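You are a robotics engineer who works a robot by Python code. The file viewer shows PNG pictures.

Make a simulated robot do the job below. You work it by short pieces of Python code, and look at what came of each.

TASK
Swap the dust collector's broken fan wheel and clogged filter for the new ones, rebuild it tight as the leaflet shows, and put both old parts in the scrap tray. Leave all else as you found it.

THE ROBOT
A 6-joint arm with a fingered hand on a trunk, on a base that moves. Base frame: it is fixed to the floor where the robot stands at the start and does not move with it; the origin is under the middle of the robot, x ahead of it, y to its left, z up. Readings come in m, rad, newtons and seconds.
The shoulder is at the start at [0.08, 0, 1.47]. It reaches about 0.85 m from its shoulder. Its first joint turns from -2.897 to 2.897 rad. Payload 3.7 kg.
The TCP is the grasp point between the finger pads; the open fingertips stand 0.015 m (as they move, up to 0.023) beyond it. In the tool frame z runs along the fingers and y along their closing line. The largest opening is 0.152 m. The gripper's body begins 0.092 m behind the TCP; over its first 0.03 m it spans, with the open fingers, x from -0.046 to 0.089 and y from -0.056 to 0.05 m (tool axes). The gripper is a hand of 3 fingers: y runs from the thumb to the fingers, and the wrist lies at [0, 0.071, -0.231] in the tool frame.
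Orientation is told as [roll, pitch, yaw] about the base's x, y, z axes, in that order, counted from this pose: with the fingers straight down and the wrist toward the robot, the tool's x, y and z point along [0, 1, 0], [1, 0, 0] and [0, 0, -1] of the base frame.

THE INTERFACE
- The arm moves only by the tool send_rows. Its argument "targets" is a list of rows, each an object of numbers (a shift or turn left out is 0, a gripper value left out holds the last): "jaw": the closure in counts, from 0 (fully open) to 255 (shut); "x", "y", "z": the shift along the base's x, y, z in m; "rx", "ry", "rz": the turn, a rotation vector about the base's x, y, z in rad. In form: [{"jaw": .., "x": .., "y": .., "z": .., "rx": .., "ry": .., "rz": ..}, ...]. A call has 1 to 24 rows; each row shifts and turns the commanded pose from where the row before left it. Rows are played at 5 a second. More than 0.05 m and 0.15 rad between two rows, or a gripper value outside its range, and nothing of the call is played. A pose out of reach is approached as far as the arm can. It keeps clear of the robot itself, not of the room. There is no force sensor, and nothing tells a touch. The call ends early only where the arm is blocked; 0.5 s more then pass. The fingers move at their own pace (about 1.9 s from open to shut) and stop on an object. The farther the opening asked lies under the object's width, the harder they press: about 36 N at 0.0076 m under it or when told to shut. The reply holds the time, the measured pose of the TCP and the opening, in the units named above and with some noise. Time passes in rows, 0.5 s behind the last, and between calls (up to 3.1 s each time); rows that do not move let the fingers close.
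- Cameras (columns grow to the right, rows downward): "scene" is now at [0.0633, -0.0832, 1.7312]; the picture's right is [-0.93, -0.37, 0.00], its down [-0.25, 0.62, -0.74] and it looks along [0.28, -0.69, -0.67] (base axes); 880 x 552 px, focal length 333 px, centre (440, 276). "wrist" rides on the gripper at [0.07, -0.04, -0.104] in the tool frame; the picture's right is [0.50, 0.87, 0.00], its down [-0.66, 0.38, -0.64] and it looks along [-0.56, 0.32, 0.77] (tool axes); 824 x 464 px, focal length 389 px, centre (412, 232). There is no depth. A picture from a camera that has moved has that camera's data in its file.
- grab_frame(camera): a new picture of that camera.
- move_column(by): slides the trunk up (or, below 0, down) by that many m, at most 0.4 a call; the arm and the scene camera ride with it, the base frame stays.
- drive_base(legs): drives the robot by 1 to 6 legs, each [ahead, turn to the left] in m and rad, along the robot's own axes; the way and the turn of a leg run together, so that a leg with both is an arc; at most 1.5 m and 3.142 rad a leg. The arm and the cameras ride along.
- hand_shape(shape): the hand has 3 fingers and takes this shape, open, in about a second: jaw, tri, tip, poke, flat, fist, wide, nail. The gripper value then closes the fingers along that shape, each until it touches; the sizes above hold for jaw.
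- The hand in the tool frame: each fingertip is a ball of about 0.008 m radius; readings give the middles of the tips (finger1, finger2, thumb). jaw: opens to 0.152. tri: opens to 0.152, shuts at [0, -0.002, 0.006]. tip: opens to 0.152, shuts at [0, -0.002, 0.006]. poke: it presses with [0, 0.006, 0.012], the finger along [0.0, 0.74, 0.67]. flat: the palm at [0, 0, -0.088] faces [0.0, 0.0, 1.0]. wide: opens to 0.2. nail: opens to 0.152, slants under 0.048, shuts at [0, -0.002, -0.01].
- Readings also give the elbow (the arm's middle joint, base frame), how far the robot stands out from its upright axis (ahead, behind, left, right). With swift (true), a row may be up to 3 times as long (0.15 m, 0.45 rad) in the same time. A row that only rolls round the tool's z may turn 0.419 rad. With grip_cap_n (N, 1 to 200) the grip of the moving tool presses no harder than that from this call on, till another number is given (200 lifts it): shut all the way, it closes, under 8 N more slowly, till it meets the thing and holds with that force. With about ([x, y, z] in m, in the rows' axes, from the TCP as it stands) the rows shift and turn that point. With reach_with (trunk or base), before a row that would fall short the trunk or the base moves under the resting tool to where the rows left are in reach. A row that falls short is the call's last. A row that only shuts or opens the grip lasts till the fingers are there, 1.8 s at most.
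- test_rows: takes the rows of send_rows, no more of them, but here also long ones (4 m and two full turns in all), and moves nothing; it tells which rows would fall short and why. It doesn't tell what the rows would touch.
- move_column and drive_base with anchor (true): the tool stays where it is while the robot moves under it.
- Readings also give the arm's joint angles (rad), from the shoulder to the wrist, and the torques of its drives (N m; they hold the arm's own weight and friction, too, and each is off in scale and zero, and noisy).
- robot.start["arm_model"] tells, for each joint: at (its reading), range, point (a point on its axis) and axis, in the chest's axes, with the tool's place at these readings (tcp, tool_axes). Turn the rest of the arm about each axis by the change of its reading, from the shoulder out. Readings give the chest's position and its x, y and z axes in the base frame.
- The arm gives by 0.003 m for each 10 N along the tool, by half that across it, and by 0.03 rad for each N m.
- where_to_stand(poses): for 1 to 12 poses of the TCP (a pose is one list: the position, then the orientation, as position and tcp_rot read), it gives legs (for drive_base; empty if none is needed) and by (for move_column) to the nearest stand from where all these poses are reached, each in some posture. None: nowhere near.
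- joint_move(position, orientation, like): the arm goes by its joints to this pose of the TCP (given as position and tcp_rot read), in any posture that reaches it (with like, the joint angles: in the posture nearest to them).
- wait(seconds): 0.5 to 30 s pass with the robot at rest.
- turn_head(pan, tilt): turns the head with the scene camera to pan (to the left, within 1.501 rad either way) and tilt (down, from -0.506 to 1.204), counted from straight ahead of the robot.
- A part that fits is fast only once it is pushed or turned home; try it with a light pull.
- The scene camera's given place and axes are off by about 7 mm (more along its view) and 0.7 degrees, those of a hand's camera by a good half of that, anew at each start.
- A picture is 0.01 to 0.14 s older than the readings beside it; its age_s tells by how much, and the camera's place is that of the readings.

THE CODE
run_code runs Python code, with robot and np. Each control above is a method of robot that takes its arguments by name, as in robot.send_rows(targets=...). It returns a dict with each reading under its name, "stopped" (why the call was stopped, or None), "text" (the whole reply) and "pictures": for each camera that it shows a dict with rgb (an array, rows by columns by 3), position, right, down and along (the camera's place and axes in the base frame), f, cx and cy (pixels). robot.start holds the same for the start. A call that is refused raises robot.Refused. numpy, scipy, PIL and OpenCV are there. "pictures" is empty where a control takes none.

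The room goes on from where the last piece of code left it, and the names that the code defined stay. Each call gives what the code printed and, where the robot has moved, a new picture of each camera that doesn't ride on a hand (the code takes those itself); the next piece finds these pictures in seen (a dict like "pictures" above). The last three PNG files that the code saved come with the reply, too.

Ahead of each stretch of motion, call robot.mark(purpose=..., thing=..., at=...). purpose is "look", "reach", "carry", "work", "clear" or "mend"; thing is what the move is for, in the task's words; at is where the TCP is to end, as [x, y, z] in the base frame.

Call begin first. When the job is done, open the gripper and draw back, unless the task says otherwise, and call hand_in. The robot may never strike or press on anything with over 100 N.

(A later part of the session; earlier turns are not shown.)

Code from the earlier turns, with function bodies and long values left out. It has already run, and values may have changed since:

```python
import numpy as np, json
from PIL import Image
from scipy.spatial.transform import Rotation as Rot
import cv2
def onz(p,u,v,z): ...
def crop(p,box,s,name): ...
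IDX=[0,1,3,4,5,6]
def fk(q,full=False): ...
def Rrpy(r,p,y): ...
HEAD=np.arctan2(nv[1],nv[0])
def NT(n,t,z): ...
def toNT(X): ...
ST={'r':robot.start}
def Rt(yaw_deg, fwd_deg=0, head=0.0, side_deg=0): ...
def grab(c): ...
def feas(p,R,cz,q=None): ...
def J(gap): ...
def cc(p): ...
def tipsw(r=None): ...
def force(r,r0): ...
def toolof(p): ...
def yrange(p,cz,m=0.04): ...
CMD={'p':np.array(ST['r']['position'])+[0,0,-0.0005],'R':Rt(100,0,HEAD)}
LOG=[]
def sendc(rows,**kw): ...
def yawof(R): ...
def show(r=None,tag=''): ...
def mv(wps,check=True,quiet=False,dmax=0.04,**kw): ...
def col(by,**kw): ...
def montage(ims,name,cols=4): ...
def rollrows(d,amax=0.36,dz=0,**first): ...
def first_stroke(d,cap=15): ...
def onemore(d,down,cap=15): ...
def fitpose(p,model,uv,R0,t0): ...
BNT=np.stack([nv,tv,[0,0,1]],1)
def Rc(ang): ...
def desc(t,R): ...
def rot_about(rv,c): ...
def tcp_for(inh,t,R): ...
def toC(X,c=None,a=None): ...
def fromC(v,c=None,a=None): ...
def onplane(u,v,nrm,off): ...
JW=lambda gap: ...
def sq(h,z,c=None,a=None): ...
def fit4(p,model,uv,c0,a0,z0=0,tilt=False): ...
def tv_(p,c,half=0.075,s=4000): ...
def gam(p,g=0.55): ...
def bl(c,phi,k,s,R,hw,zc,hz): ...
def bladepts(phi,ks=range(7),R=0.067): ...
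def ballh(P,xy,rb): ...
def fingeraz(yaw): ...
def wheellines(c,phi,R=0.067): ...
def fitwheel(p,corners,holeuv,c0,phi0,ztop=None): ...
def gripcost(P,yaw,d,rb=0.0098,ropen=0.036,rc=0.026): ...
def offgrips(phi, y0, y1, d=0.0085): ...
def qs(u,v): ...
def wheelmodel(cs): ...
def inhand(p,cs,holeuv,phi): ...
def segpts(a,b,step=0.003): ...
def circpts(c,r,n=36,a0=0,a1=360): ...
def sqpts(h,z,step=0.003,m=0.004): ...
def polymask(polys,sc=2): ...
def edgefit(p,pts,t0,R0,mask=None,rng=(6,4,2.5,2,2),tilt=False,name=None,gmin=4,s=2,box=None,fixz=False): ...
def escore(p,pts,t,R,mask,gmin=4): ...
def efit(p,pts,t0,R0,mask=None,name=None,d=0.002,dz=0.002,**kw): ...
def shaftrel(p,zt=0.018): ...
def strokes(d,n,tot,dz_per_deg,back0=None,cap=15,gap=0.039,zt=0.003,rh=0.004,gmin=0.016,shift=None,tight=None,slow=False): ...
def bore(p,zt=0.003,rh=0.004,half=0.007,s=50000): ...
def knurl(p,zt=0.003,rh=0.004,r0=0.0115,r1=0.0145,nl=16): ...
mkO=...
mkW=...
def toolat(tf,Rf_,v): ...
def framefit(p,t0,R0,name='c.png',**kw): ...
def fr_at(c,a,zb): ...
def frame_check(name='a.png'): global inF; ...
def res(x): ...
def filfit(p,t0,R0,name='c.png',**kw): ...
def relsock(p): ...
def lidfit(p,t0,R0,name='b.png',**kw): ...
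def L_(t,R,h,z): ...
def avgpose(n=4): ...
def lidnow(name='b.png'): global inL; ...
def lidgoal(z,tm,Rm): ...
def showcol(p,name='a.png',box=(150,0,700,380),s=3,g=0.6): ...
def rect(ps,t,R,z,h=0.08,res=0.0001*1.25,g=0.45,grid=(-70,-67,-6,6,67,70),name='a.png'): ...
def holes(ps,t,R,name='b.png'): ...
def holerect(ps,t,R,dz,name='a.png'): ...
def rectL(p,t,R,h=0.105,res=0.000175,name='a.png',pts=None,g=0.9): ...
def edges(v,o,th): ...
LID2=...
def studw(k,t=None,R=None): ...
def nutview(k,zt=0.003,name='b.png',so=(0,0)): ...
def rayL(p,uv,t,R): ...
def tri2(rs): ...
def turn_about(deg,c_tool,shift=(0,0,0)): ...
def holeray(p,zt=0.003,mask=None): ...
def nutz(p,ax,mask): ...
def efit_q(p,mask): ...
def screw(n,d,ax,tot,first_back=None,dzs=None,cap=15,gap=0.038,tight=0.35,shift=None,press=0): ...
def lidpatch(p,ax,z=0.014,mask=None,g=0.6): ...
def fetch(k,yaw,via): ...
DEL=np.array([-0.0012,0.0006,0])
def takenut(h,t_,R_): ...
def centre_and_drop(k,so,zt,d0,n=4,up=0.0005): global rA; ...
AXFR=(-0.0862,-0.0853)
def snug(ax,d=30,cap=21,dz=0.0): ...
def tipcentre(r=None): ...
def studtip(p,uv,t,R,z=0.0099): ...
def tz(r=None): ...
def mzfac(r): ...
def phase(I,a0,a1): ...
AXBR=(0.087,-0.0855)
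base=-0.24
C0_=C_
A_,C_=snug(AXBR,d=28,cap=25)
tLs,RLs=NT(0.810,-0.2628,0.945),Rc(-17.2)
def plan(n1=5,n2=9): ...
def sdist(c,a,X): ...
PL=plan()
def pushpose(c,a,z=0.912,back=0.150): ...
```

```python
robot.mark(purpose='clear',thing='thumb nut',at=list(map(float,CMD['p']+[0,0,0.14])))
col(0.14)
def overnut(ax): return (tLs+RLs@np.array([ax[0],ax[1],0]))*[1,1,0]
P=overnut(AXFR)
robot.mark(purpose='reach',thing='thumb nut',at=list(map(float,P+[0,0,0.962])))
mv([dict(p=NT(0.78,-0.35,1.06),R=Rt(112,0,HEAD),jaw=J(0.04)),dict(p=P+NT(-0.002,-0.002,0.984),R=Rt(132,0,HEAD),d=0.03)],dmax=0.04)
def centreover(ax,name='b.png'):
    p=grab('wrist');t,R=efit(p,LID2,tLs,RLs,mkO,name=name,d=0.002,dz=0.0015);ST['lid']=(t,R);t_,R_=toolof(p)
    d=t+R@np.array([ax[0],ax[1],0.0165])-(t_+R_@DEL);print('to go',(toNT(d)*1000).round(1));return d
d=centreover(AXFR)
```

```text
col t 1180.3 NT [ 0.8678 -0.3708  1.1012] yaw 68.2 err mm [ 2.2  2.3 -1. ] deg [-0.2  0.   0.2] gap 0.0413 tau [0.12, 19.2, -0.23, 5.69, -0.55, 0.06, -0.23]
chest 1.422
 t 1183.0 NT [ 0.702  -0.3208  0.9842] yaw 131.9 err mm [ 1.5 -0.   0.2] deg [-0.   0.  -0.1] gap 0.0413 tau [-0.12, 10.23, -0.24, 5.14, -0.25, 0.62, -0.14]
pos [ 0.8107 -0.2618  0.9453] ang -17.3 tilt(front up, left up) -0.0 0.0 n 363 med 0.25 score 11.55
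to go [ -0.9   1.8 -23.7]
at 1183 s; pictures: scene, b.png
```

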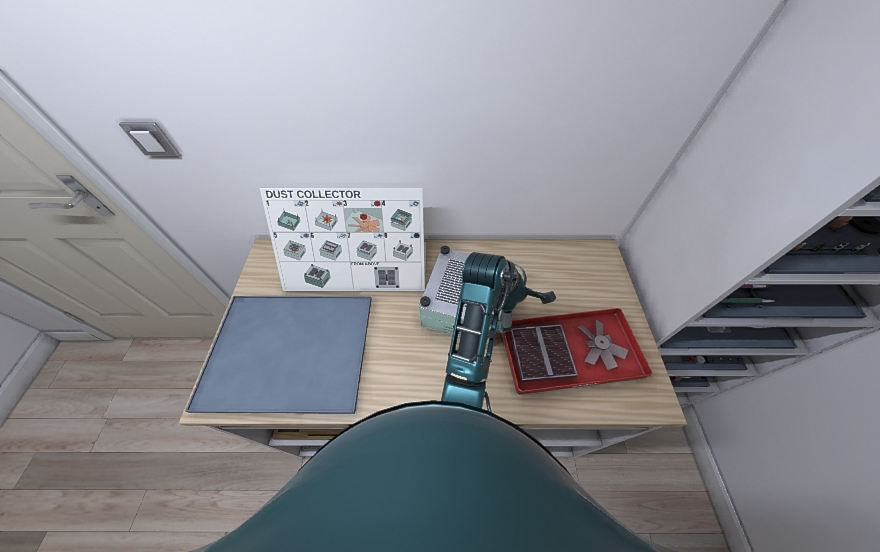

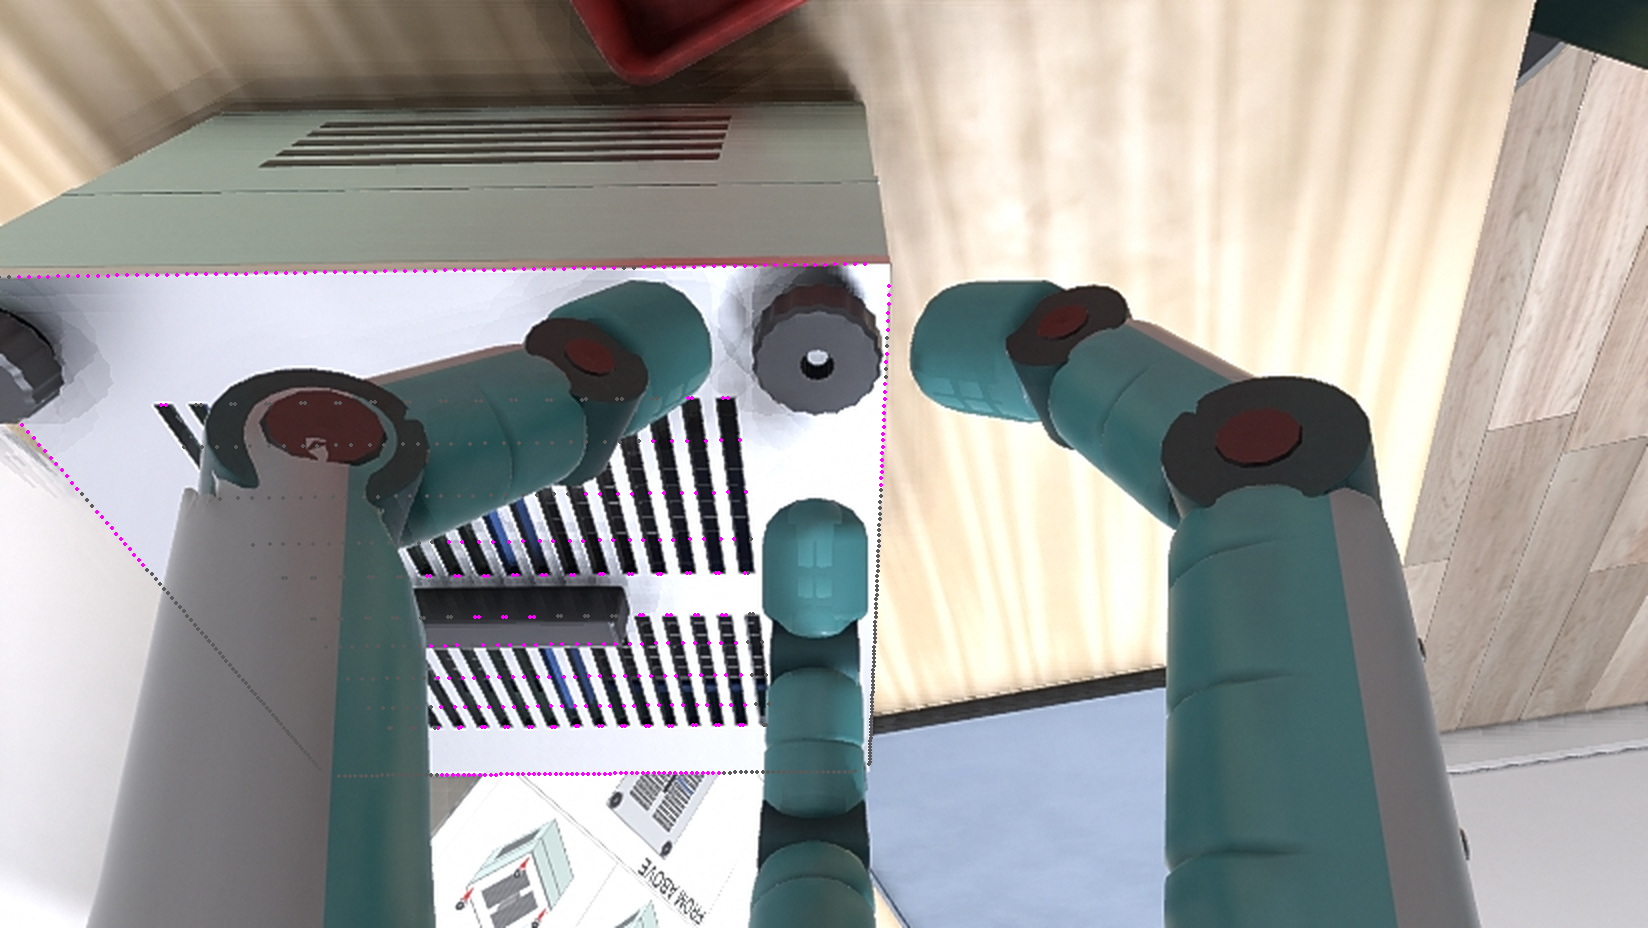

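```python
q=cc(grab('wrist'));X=onz(q,640/2,84/2,0.853);print('tray corner',toNT(X),(ST['lid'][1].T@(X-ST['lid'][0])*1000).round(1))
def finalsnug(d,ax,deg=34,cap=26):
    mv([dict(p=CMD['p']+d+[0,0,0.006],d=0.01),dict(p=CMD['p']+d+[0,0,0.0005],d=0.004)]);r0=ST['r']
    pa=grab('wrist');A=lidpatch(pa,ax,mask=mkO);print('tool',(nutz(pa,ax,mkO)[1]*1000).round(1))
    robot.mark(purpose='work',thing='thumb nut',at=list(map(float,CMD['p'])))
    r1=sendc([dict(jaw=255)]+rollrows(-deg,amax=0.18),grip_cap_n=cap);show();pb=grab('wrist');B=lidpatch(pb,ax)
    robot.mark(purpose='clear',thing='thumb nut',at=list(map(float,CMD['p']+[0,0,0.026])))
    r=sendc([dict(jaw=J(0.04))]);show();pc=grab('wrist');C=lidpatch(pc,ax,mask=mkO)
    print('torque',round(tz(r1)-tz(r),2),phase(A,100,220),phase(C,100,220));montage([A,B,C],'a.png',cols=3)
finalsnug(d,AXFR)
```

```text
tray corner [ 0.7442 -0.3568  0.853 ] [ -35.3 -110.4  -92.3]
 t 1184.0 NT [ 0.7005 -0.3166  0.963 ] yaw 131.7 err mm [1.  2.4 2.2] deg [ 0.1 -0.  -0.3] gap 0.0413 tau [-0.06, 9.17, -0.28, 5.72, -0.3, 0.79, -0.12]
nut [-85.3 -85.4  13.7] lid pos [ 0.8093 -0.2625  0.9451] ang -17.2 
tool [-87.6 -84.8  16.3]
 t 1186.3 NT [ 0.7008 -0.3147  0.9614] yaw 98.0 err mm [1.3 4.3 0.6] deg [-0.1 -0.1 -0. ] gap 0.0203 tau [1.41, 11.8, -0.3, 5.81, -1.56, 0.82, -0.24]
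nut [-85.5 -85.9  14.5] lid pos [ 0.81  -0.264  0.946] ang -17.7 til
 t 1187.8 NT [ 0.7017 -0.317   0.9617] yaw 97.7 err mm [2.2 2.  0.9] deg [-0.2 -0.1 -0.3] gap 0.041 tau [0.01, 10.34, -0.12, 5.64, -0.45, 0.47, -0.18]
nut [-85.5 -85.8  14.6] lid pos [ 0.8101 -0.2638  0.9454] ang -17.2 
torque -0.2 (-3.9, np.float64(1.3)) (4.8, np.float64(1.1))
at 1188 s; pictures: scene, a.png
```

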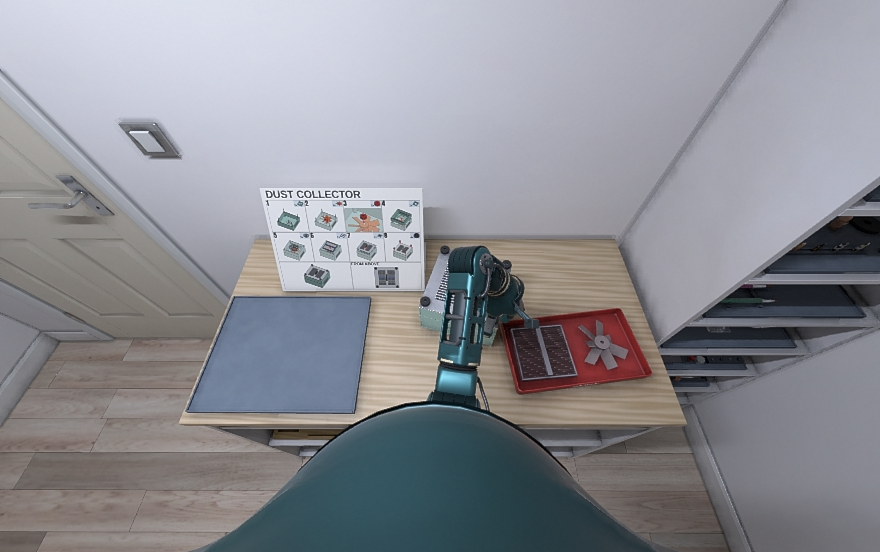

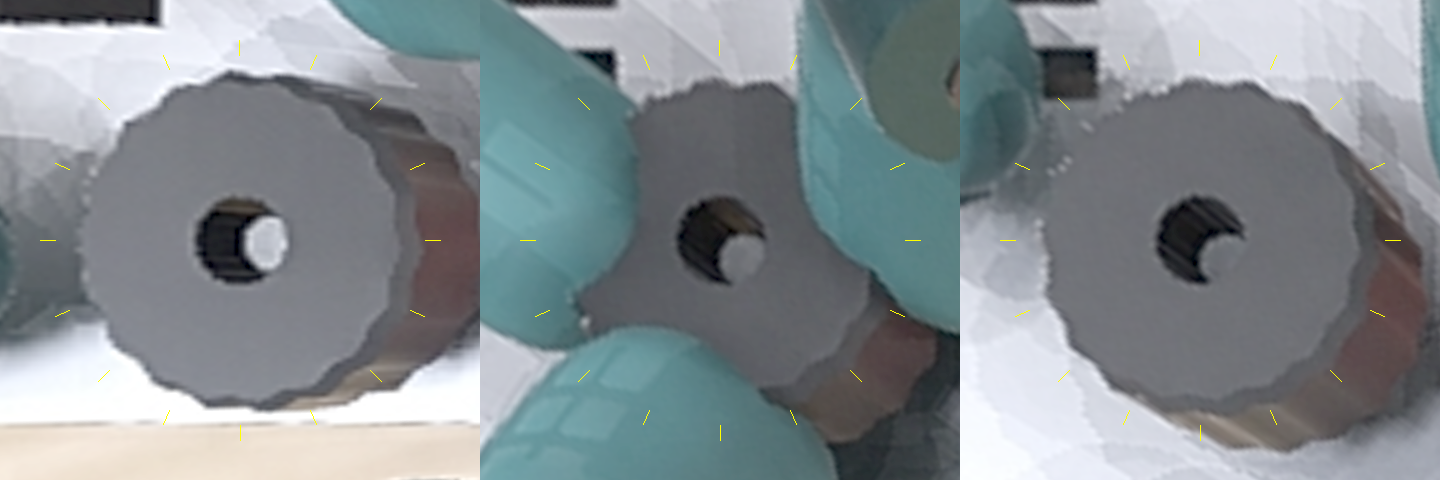

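```python
def wrench(r,r0):
    q=np.array(r['joint angles']);pp,RR,ps,axs=fk(q,True);axs=np.array(axs);ps=np.array(ps)
    c=pp+RR@np.array([0,0,0.005]);Jm=np.c_[np.cross(axs,c-ps),axs]
    d=(np.array(r['joint torques'])-np.array(r0['joint torques']))[IDX]
    w=1/np.array([0.35,0.6,0.3,0.07,0.08,0.04])
    A=np.r_[Jm*w[:,None],np.diag([0,0,0,1/0.12,1/0.12,0])];b=np.r_[d*w,np.zeros(6)]
    W=np.linalg.lstsq(A,b,rcond=None)[0];sd=np.sqrt(np.linalg.inv(A.T@A)[5,5]);return W,sd
for i in range(249,len(LOG)-1):
    P_,R_,r=LOG[i];P2,R2,r2=LOG[i+1]
    if r['finger_gap']<0.03 and r2['finger_gap']>0.036 and np.allclose(R_,R2) and np.allclose(P_,P2):
        W,sd=wrench(r,r2);print(r['t'],toNT(P_),round(yawof(R_)),'F',W[:3].round(1),'M',W[3:].round(2),'sd %.2f'%sd)
        ref=r2
        for j in range(i-8,i):
            if np.allclose(LOG[j][1],R_,atol=0.02) and LOG[j][2]['finger_gap']<0.03: print('      earlier',LOG[j][2]['t'],wrench(LOG[j][2],r2)[0][5].round(2))
```

```text
862.2 [ 0.7499 -0.1563  0.962 ] 78 F [2.1 1.3 1.6] M [ 0.05  0.02 -0.43] sd 0.06
      earlier 828.1 -0.14
      earlier 833.0 -0.02
      earlier 838.5 -0.01
      earlier 843.6 -0.1
      earlier 848.7 -0.12
      earlier 853.6 -0.31
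      earlier 858.3 -0.36
957.3 [ 0.7008 -0.3206  0.9616] 62 F [4.9 1.2 1.6] M [ 0.02  0.04 -0.39] sd 0.06
      earlier 924.2 -0.1
      earlier 929.3 -0.17
      earlier 934.1 -0.09
      earlier 939.0 -0.16
      earlier 943.7 -0.17
      earlier 948.4 -0.18
      earlier 953.1 -0.35
1073.4 [ 0.9152 -0.2084  0.963 ] 102 F [-2.  -2.8  1.1] M [ 0.03  0.01 -0.29] sd 0.06
      earlier 1036.6 -0.05
      earlier 1041.1 -0.02
      earlier 1045.6 -0.03
      earlier 1050.8 -0.05
      earlier 1056.1 -0.04
      earlier 1064.3 -0.15
      earlier 1068.8 -0.2
1077.6 [ 0.9152 -0.2084  0.963 ] 102 F [2.8 2.2 1.2] M [-0.09 -0.01 -0.33] sd 0.06
      earlier 1050.8 -0.04
      earlier 1056.1 -0.04
      earlier 1064.3 -0.15
      earlier 1068.8 -0.2
      earlier 1073.4 -0.28
1172.0 [ 0.8656 -0.3731  0.9622] 68 F [ 5.4 -0.9  2.1] M [ 0.01  0.01 -0.39] sd 0.06
      earlier 1138.0 -0.07
      earlier 1143.0 -0.03
      earlier 1147.7 -0.06
      earlier 1152.9 -0.08
      earlier 1157.7 -0.12
      earlier 1162.5 -0.02
      earlier 1167.1 -0.25
1176.8 [ 0.8656 -0.3731  0.9622] 68 F [-3.2  2.5 -0.7] M [-0.04  0.   -0.42] sd 0.06
      earlier 1152.9 -0.03
      earlier 1157.7 -0.07
      earlier 1162.5 0.03
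      earlier 1167.1 -0.19
      earlier 1172.0 -0.34
1186.3 [ 0.6995 -0.319   0.9608] 98 F [-0.1 -4.2  1.6] M [-0.05  0.05 -0.05] sd 0.06
at 1188 s; pictures: none, as the robot has not moved
```

```python
M_=Image.open('a.png').convert('RGB');A=M_.crop((0,0,480,480));C=M_.crop((960,0,1440,480))
for a in ((70,130),(180,250),(200,280),(250,330)): print(a,phase(A,*a),phase(C,*a))
def polar(I):
    im=np.array(I);A_=np.radians(np.arange(0,360,0.25));rr=np.arange(135,190,0.25)
    return cv2.remap(im,(240+np.outer(rr,np.cos(A_))).astype(np.float32),(240-np.outer(rr,np.sin(A_))).astype(np.float32),cv2.INTER_CUBIC)
Image.fromarray(np.vstack([polar(A),polar(C)])).save('b.png')
print([LOG[i][2]['fingertips'] for i in (-2,)])
```

```text
(70, 130) (-6.7, np.float64(3.1)) (-9.5, np.float64(2.9))
(180, 250) (-0.9, np.float64(1.5)) (-0.5, np.float64(2.9))
(200, 280) (0.1, np.float64(1.6)) (-1.6, np.float64(3.9))
(250, 330) (-3.8, np.float64(3.9)) (-4.1, np.float64(4.7))
[[[0.0087, 0.0047, 0.004], [-0.0084, 0.0049, 0.0042], [0.0, -0.0191, 0.0051]]]
at 1188 s; pictures: b.png
```

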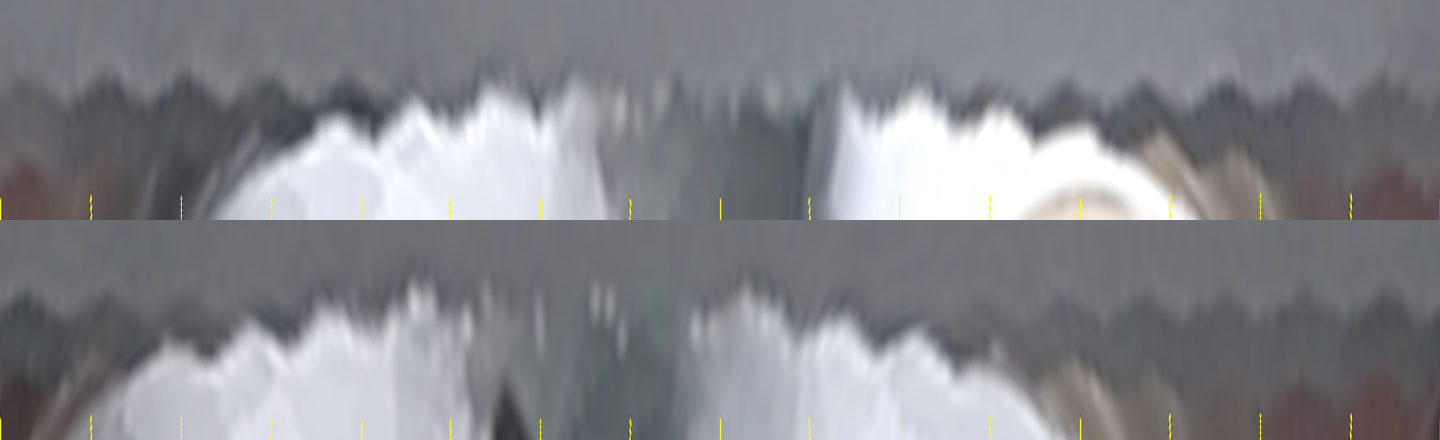

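```python
mv([dict(p=CMD['p']+[0,0,0.012]),dict(p=CMD['p']+NT(-0.004,0.004,0.024),R=Rt(103,0,HEAD))],quiet=True)
c,a=PL[0];w=pushpose(c,a,back=0.166)
robot.mark(purpose='reach',thing='dust collector',at=list(map(float,w['p'])))
mv([dict(p=NT(0.655,-0.25,0.982),R=Rt(104,0,HEAD),jaw=0,d=0.022),dict(p=NT(0.643,-0.215,0.955),R=w['R'],d=0.022),dict(**w,d=0.016)]);rA=ST['r']
print(ST['r']['fingertips'])
p=grab('wrist')
tc,Rcur=efit(p,LID2,tLs,RLs,mkW,name='b.png',d=0.002,dz=0.0015)
print([(Rcur.T@(X-tc)*1000).round(1) for X in tipsw()])
```

```text
t 1191.3 NT [ 0.6512 -0.2113  0.9119] yaw 102.8 err mm [-0.2  2.4 -0.1] deg [-0.1  0.2 -0. ] gap 0.1514 tau [0.03, 7.25, -0.21, 6.04, -0.5, 0.33, -0.18]
[[0.0732, 0.0419, 0.006], [-0.0727, 0.0421, 0.0065], [-0.0003, -0.084, 0.0052]]
pos [ 0.8087 -0.263   0.9464] ang -17.2 tilt(front up, left up) -0.0 0.0 n 79 med 0.01 score 11.72
[array([-250.1,    2.4,  -40.2]), array([-123.8,   75.5,  -41.3]), array([-123.5,  -69.9,  -39.6])]
at 1191 s; pictures: scene, b.png
```

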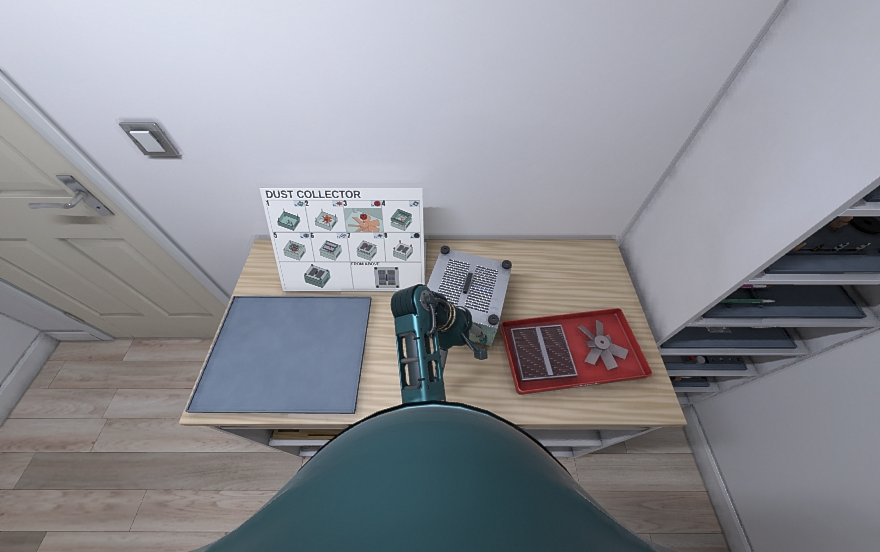

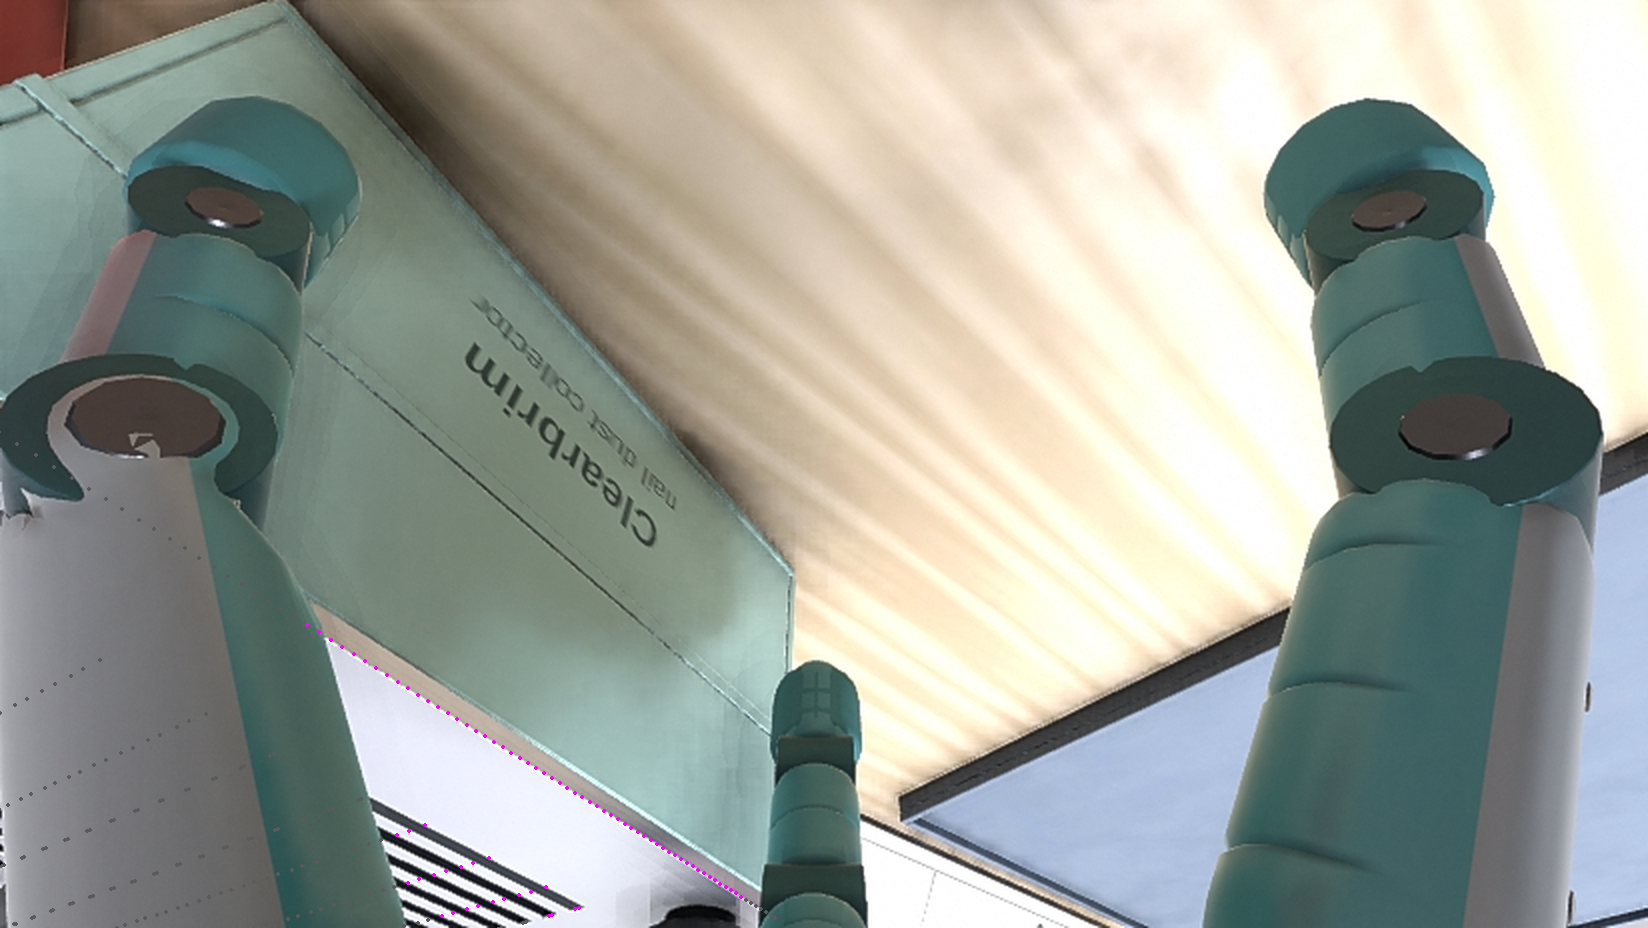

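```python
robot.mark(purpose='work',thing='dust collector',at=list(map(float,pushpose(*PL[-1])['p'])))
mv([dict(**pushpose(*PL[0],back=0.153),d=0.007)]+[dict(**pushpose(c,a),d=0.007) for c,a in PL[1:4]]);print(force(ST['r'],rA).round(1),ST['r']['fingertips'])
def colfit(c,a,name='b.png'):
    p=grab('wrist');t,R=efit(p,LID2,NT(c[0],c[1],0.9455),Rc(a),mkW,name=name,d=0.003,dz=0.0,fixz=True)
    print([(R.T@(X-t)*1000).round(1) for X in tipsw()[1:]]);cc_=toNT(t)[:2];M=BNT.T@R;aa=np.degrees(np.arctan2(M[1,0],M[0,0]))
    print('tray %.3f leaflet %.3f'%(sdist(cc_,aa,(0.7445,-0.356)),sdist(cc_,aa,(0.86,-0.148))));return cc_,aa
print(PL[3]);cA,aA=colfit(*PL[3])
```

```text
t 1193.4 NT [ 0.6898 -0.2184  0.9099] yaw 102.4 err mm [-7.2  3.8 -2.1] deg [-0.3  0.8 -0.4] gap 0.1509 tau [1.08, 16.29, -0.33, 8.03, -1.18, 3.71, 0.85]
[13.5 -2.9  0.6] [[0.0732, 0.0419, 0.006], [-0.0709, 0.0415, 0.0068], [-0.0002, -0.0827, 0.0065]]
(array([ 0.8403, -0.2665]), -17.2)
pos [ 0.8389 -0.2711  0.9455] ang -18.0 tilt(front up, left up) -0.0 0.0 n 35 med 0.38 score 6.37
[array([-118.1,   75.6,  -43.5]), array([-116.2,  -67.3,  -41.9])]
tray 0.010 leaflet 0.024
at 1194 s; pictures: scene, b.png
```

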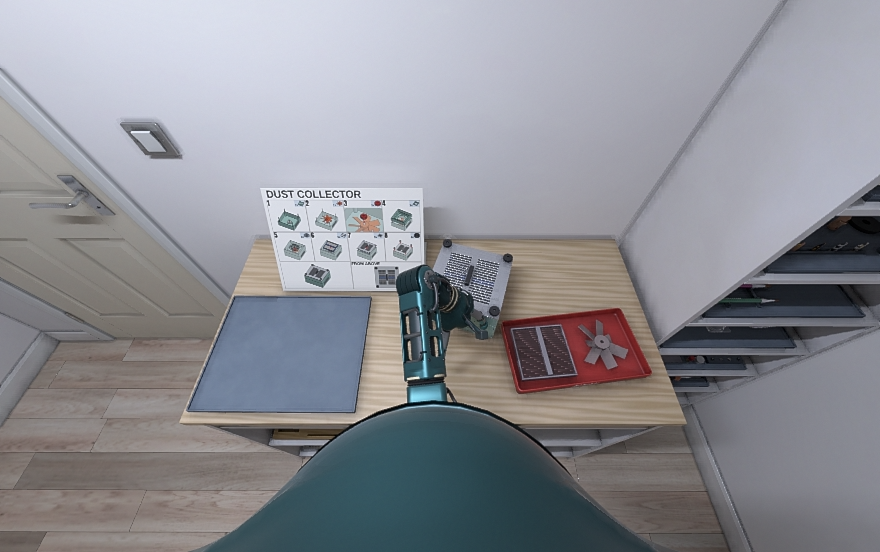

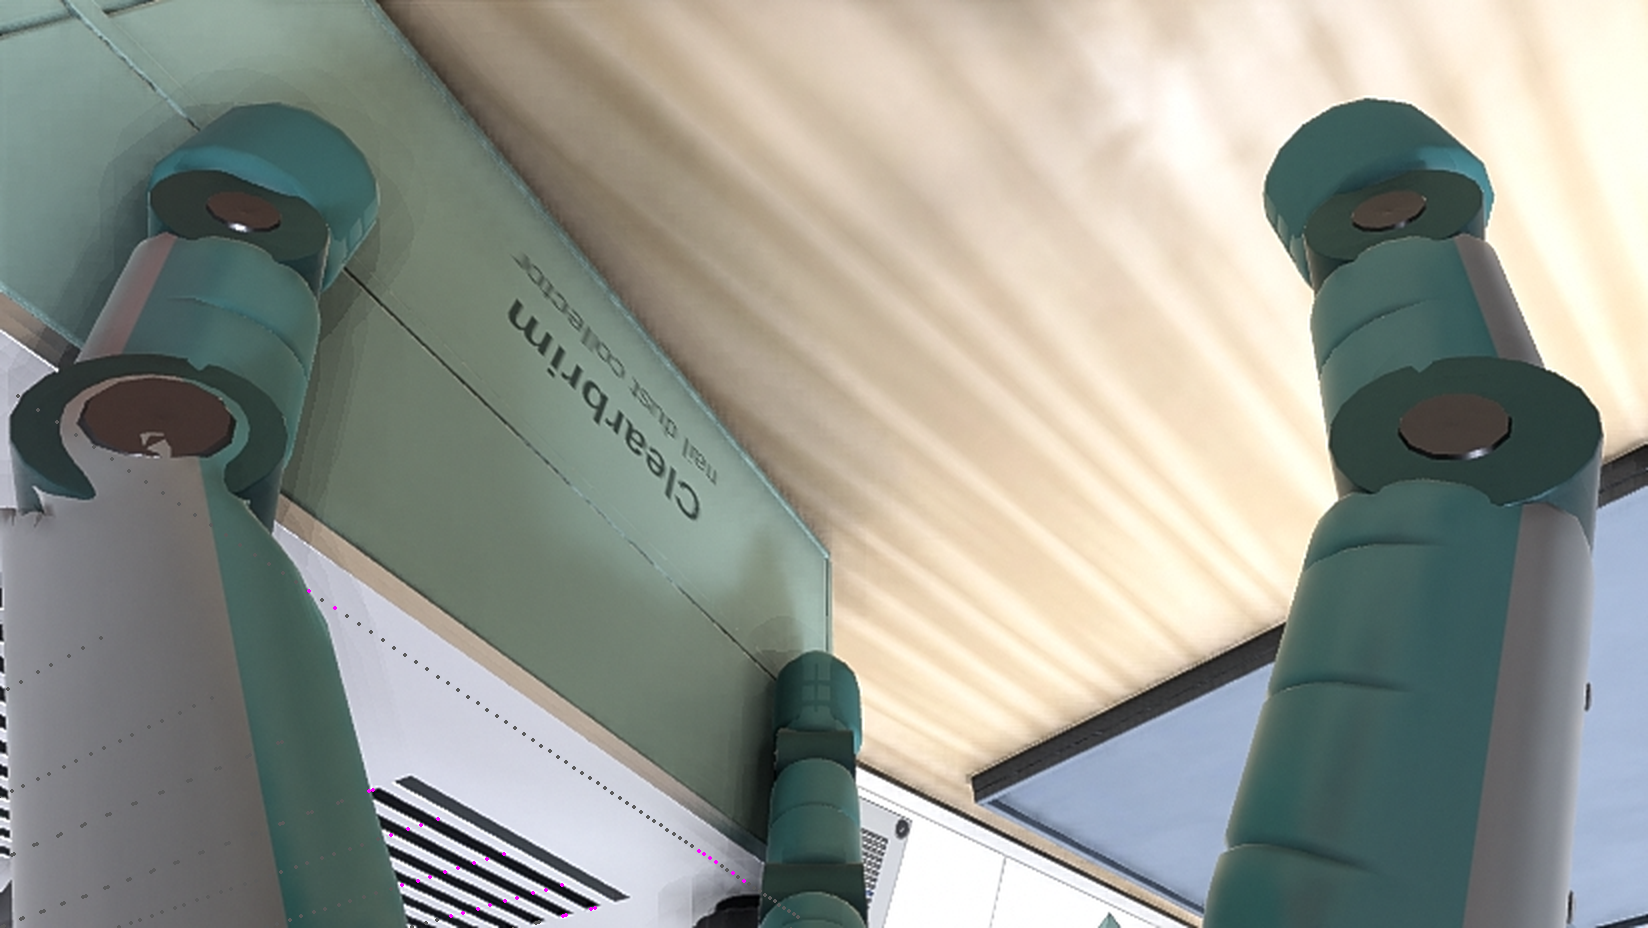

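```python
def fromtips():
    T=[toNT(X) for X in tipsw()[1:]];d=T[0][:2]-T[1][:2];a=np.degrees(np.arctan2(-d[0],d[1]));r_=np.radians(a)
    return (T[0][:2]+T[1][:2])/2+0.109*np.array([np.cos(r_),np.sin(r_)])-0.003*np.array([-np.sin(r_),np.cos(r_)]),a
c0,a0=fromtips();print(c0,a0);cA,aA=colfit(c0,a0)
s=grab('scene');crop(s,(400,220,660,400),5,'a.png')
```

```text
[ 0.832  -0.2662] -17.271761724609693
pos [ 0.8324 -0.2685  0.9455] ang -17.5 tilt(front up, left up) -0.0 0.0 n 91 med 0.01 score 11.38
[array([-110.4,   76.1,  -43.5]), array([-109.8,  -66.8,  -41.9])]
tray 0.010 leaflet 0.023
at 1194 s; pictures: b.png, a.png
```

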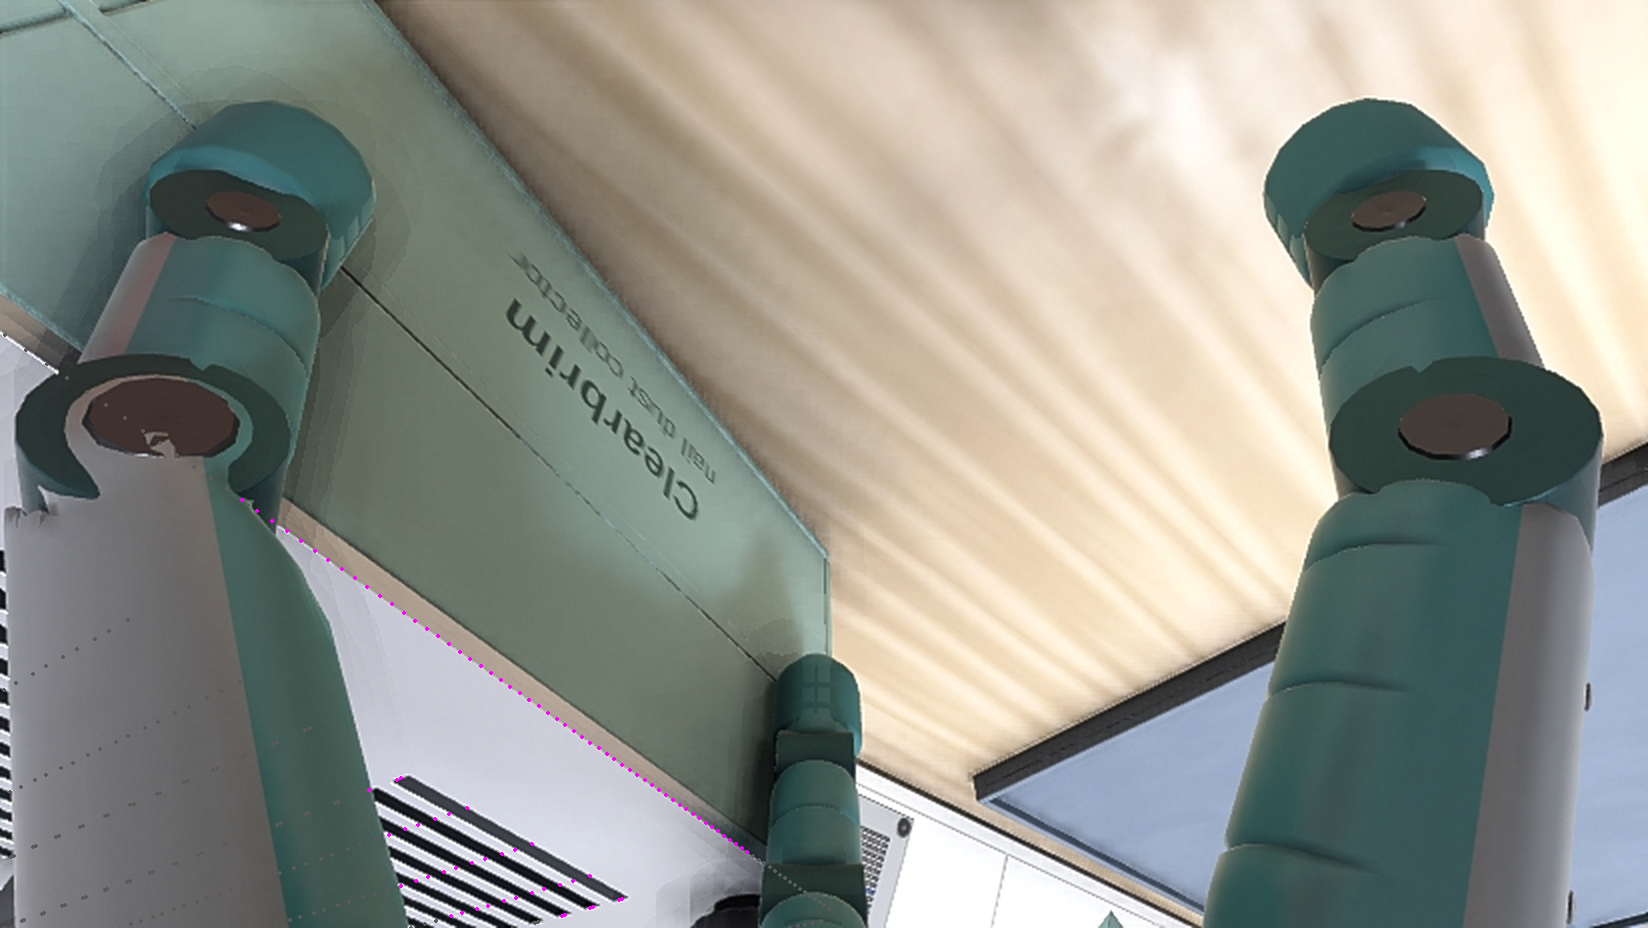

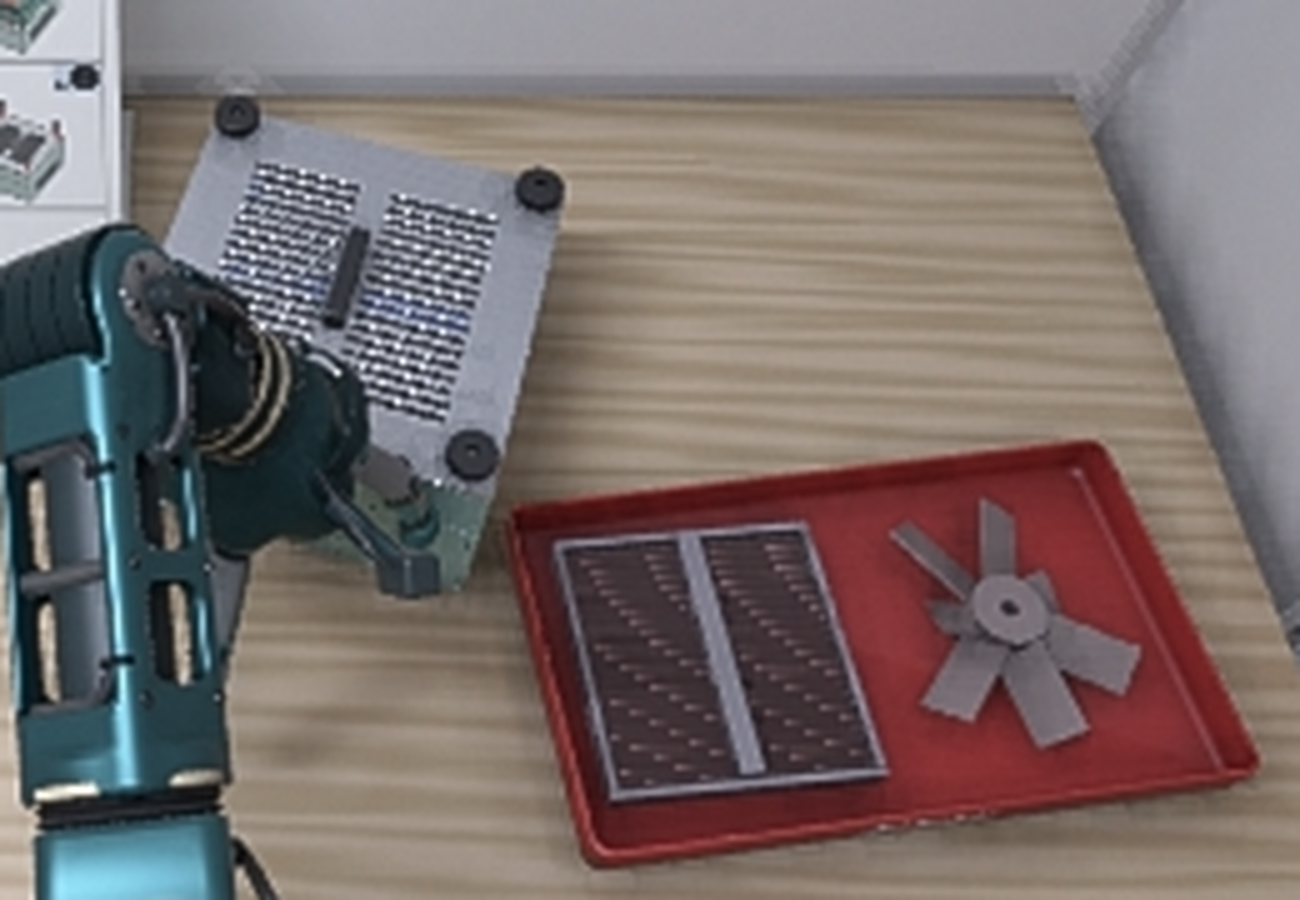

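```python
bk={4:0.147,5:0.144}
def pp2(i):
    c,a=PL[i];return dict(**pushpose(c+[0,0.002],a,back=bk.get(i,0.142)),d=0.012)
mv([pp2(i) for i in range(4,10)]);print(force(ST['r'],rA).round(1),ST['r']['fingertips'])
c0,a0=fromtips();print(PL[9],c0,a0);cA,aA=colfit(c0,a0)
```

```text
t 1195.8 NT [ 0.7488 -0.2512  0.9109] yaw 109.0 err mm [-7.4  0.7 -1.1] deg [-0.5  0.9 -1.5] gap 0.1518 tau [-0.66, 18.46, -0.19, 8.64, -0.83, 2.96, 0.54]
[ 9.9 -0.2  6.5] [[0.0732, 0.0419, 0.006], [-0.0734, 0.0418, 0.0058], [0.0003, -0.0833, 0.0073]]
(array([ 0.8963, -0.2775]), -9.555555555555554) [ 0.8962 -0.2838] -11.544785792195414
pos [ 0.8957 -0.2862  0.9455] ang -11.2 tilt(front up, left up) -0.0 0.0 n 87 med 0.02 score 11.62
[array([-108.5,   78.7,  -41.8]), array([-109.4,  -66.5,  -41.6])]
tray 0.035 leaflet 0.029
at 1196 s; pictures: scene, b.png
```

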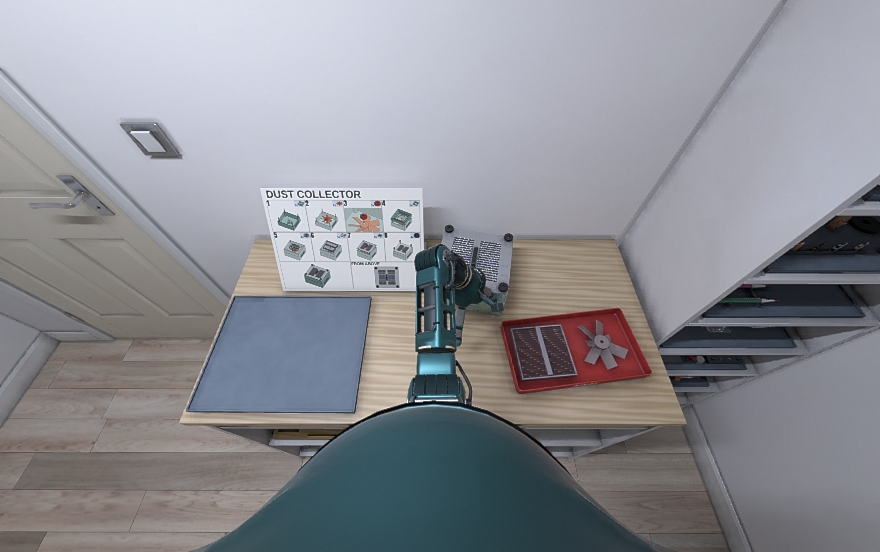

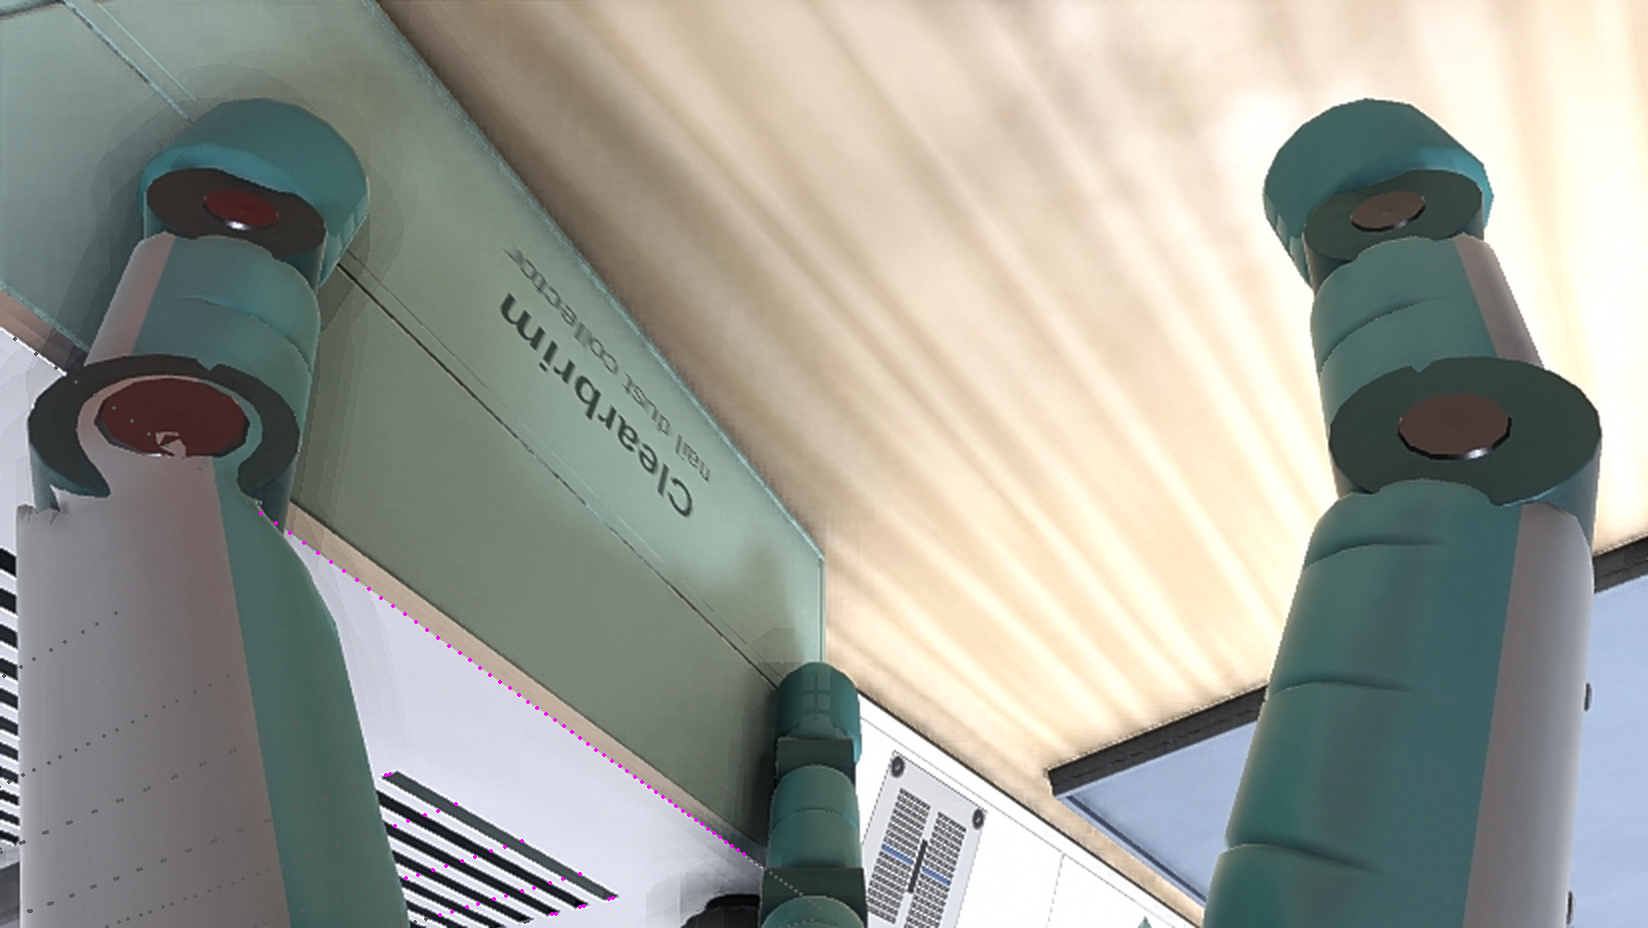

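```python
def pp3(i):
    c,a=PL[i];f=(i-9)/5;return dict(**pushpose(c+[-0.0015*f,0.002+0.005*f],a+1.5*f,back=0.142),d=0.012)
mv([pp3(i) for i in range(10,15)]);print(force(ST['r'],rA).round(1),ST['r']['fingertips'])
c0,a0=fromtips();print(c0,a0);cA,aA=colfit(c0,a0)
```

```text
t 1197.5 NT [ 0.7928 -0.2775  0.9117] yaw 120.0 err mm [-6.   0.6 -0.3] deg [-0.3  0.8 -1.5] gap 0.1517 tau [-2.38, 20.02, -0.26, 8.6, -0.07, 3.15, 0.31]
[8.8 2.5 8.1] [[0.0732, 0.0419, 0.006], [-0.0734, 0.0418, 0.0058], [-0.0002, -0.0843, 0.0066]]
[ 0.9442 -0.2807] -0.11403565538820093
numpy/_core/fromnumeric.py:3860: RuntimeWarning: Mean of empty slice.
  return _methods._mean(a, axis=axis, dtype=dtype,
numpy/_core/_methods.py:144: RuntimeWarning: invalid value encountered in scalar divide
  ret = ret.dtype.type(ret / rcount)
pos [ 0.9434 -0.2826  0.9455] ang -0.4 tilt(front up, left up) -0.0 0.0 n 84 med 0.18 score 10.05
[array([-108.5,   77.4,  -40.6]), array([-107.9,  -68.4,  -40.7])]
tray 0.098 leaflet 0.034
at 1198 s; pictures: scene, b.png
```

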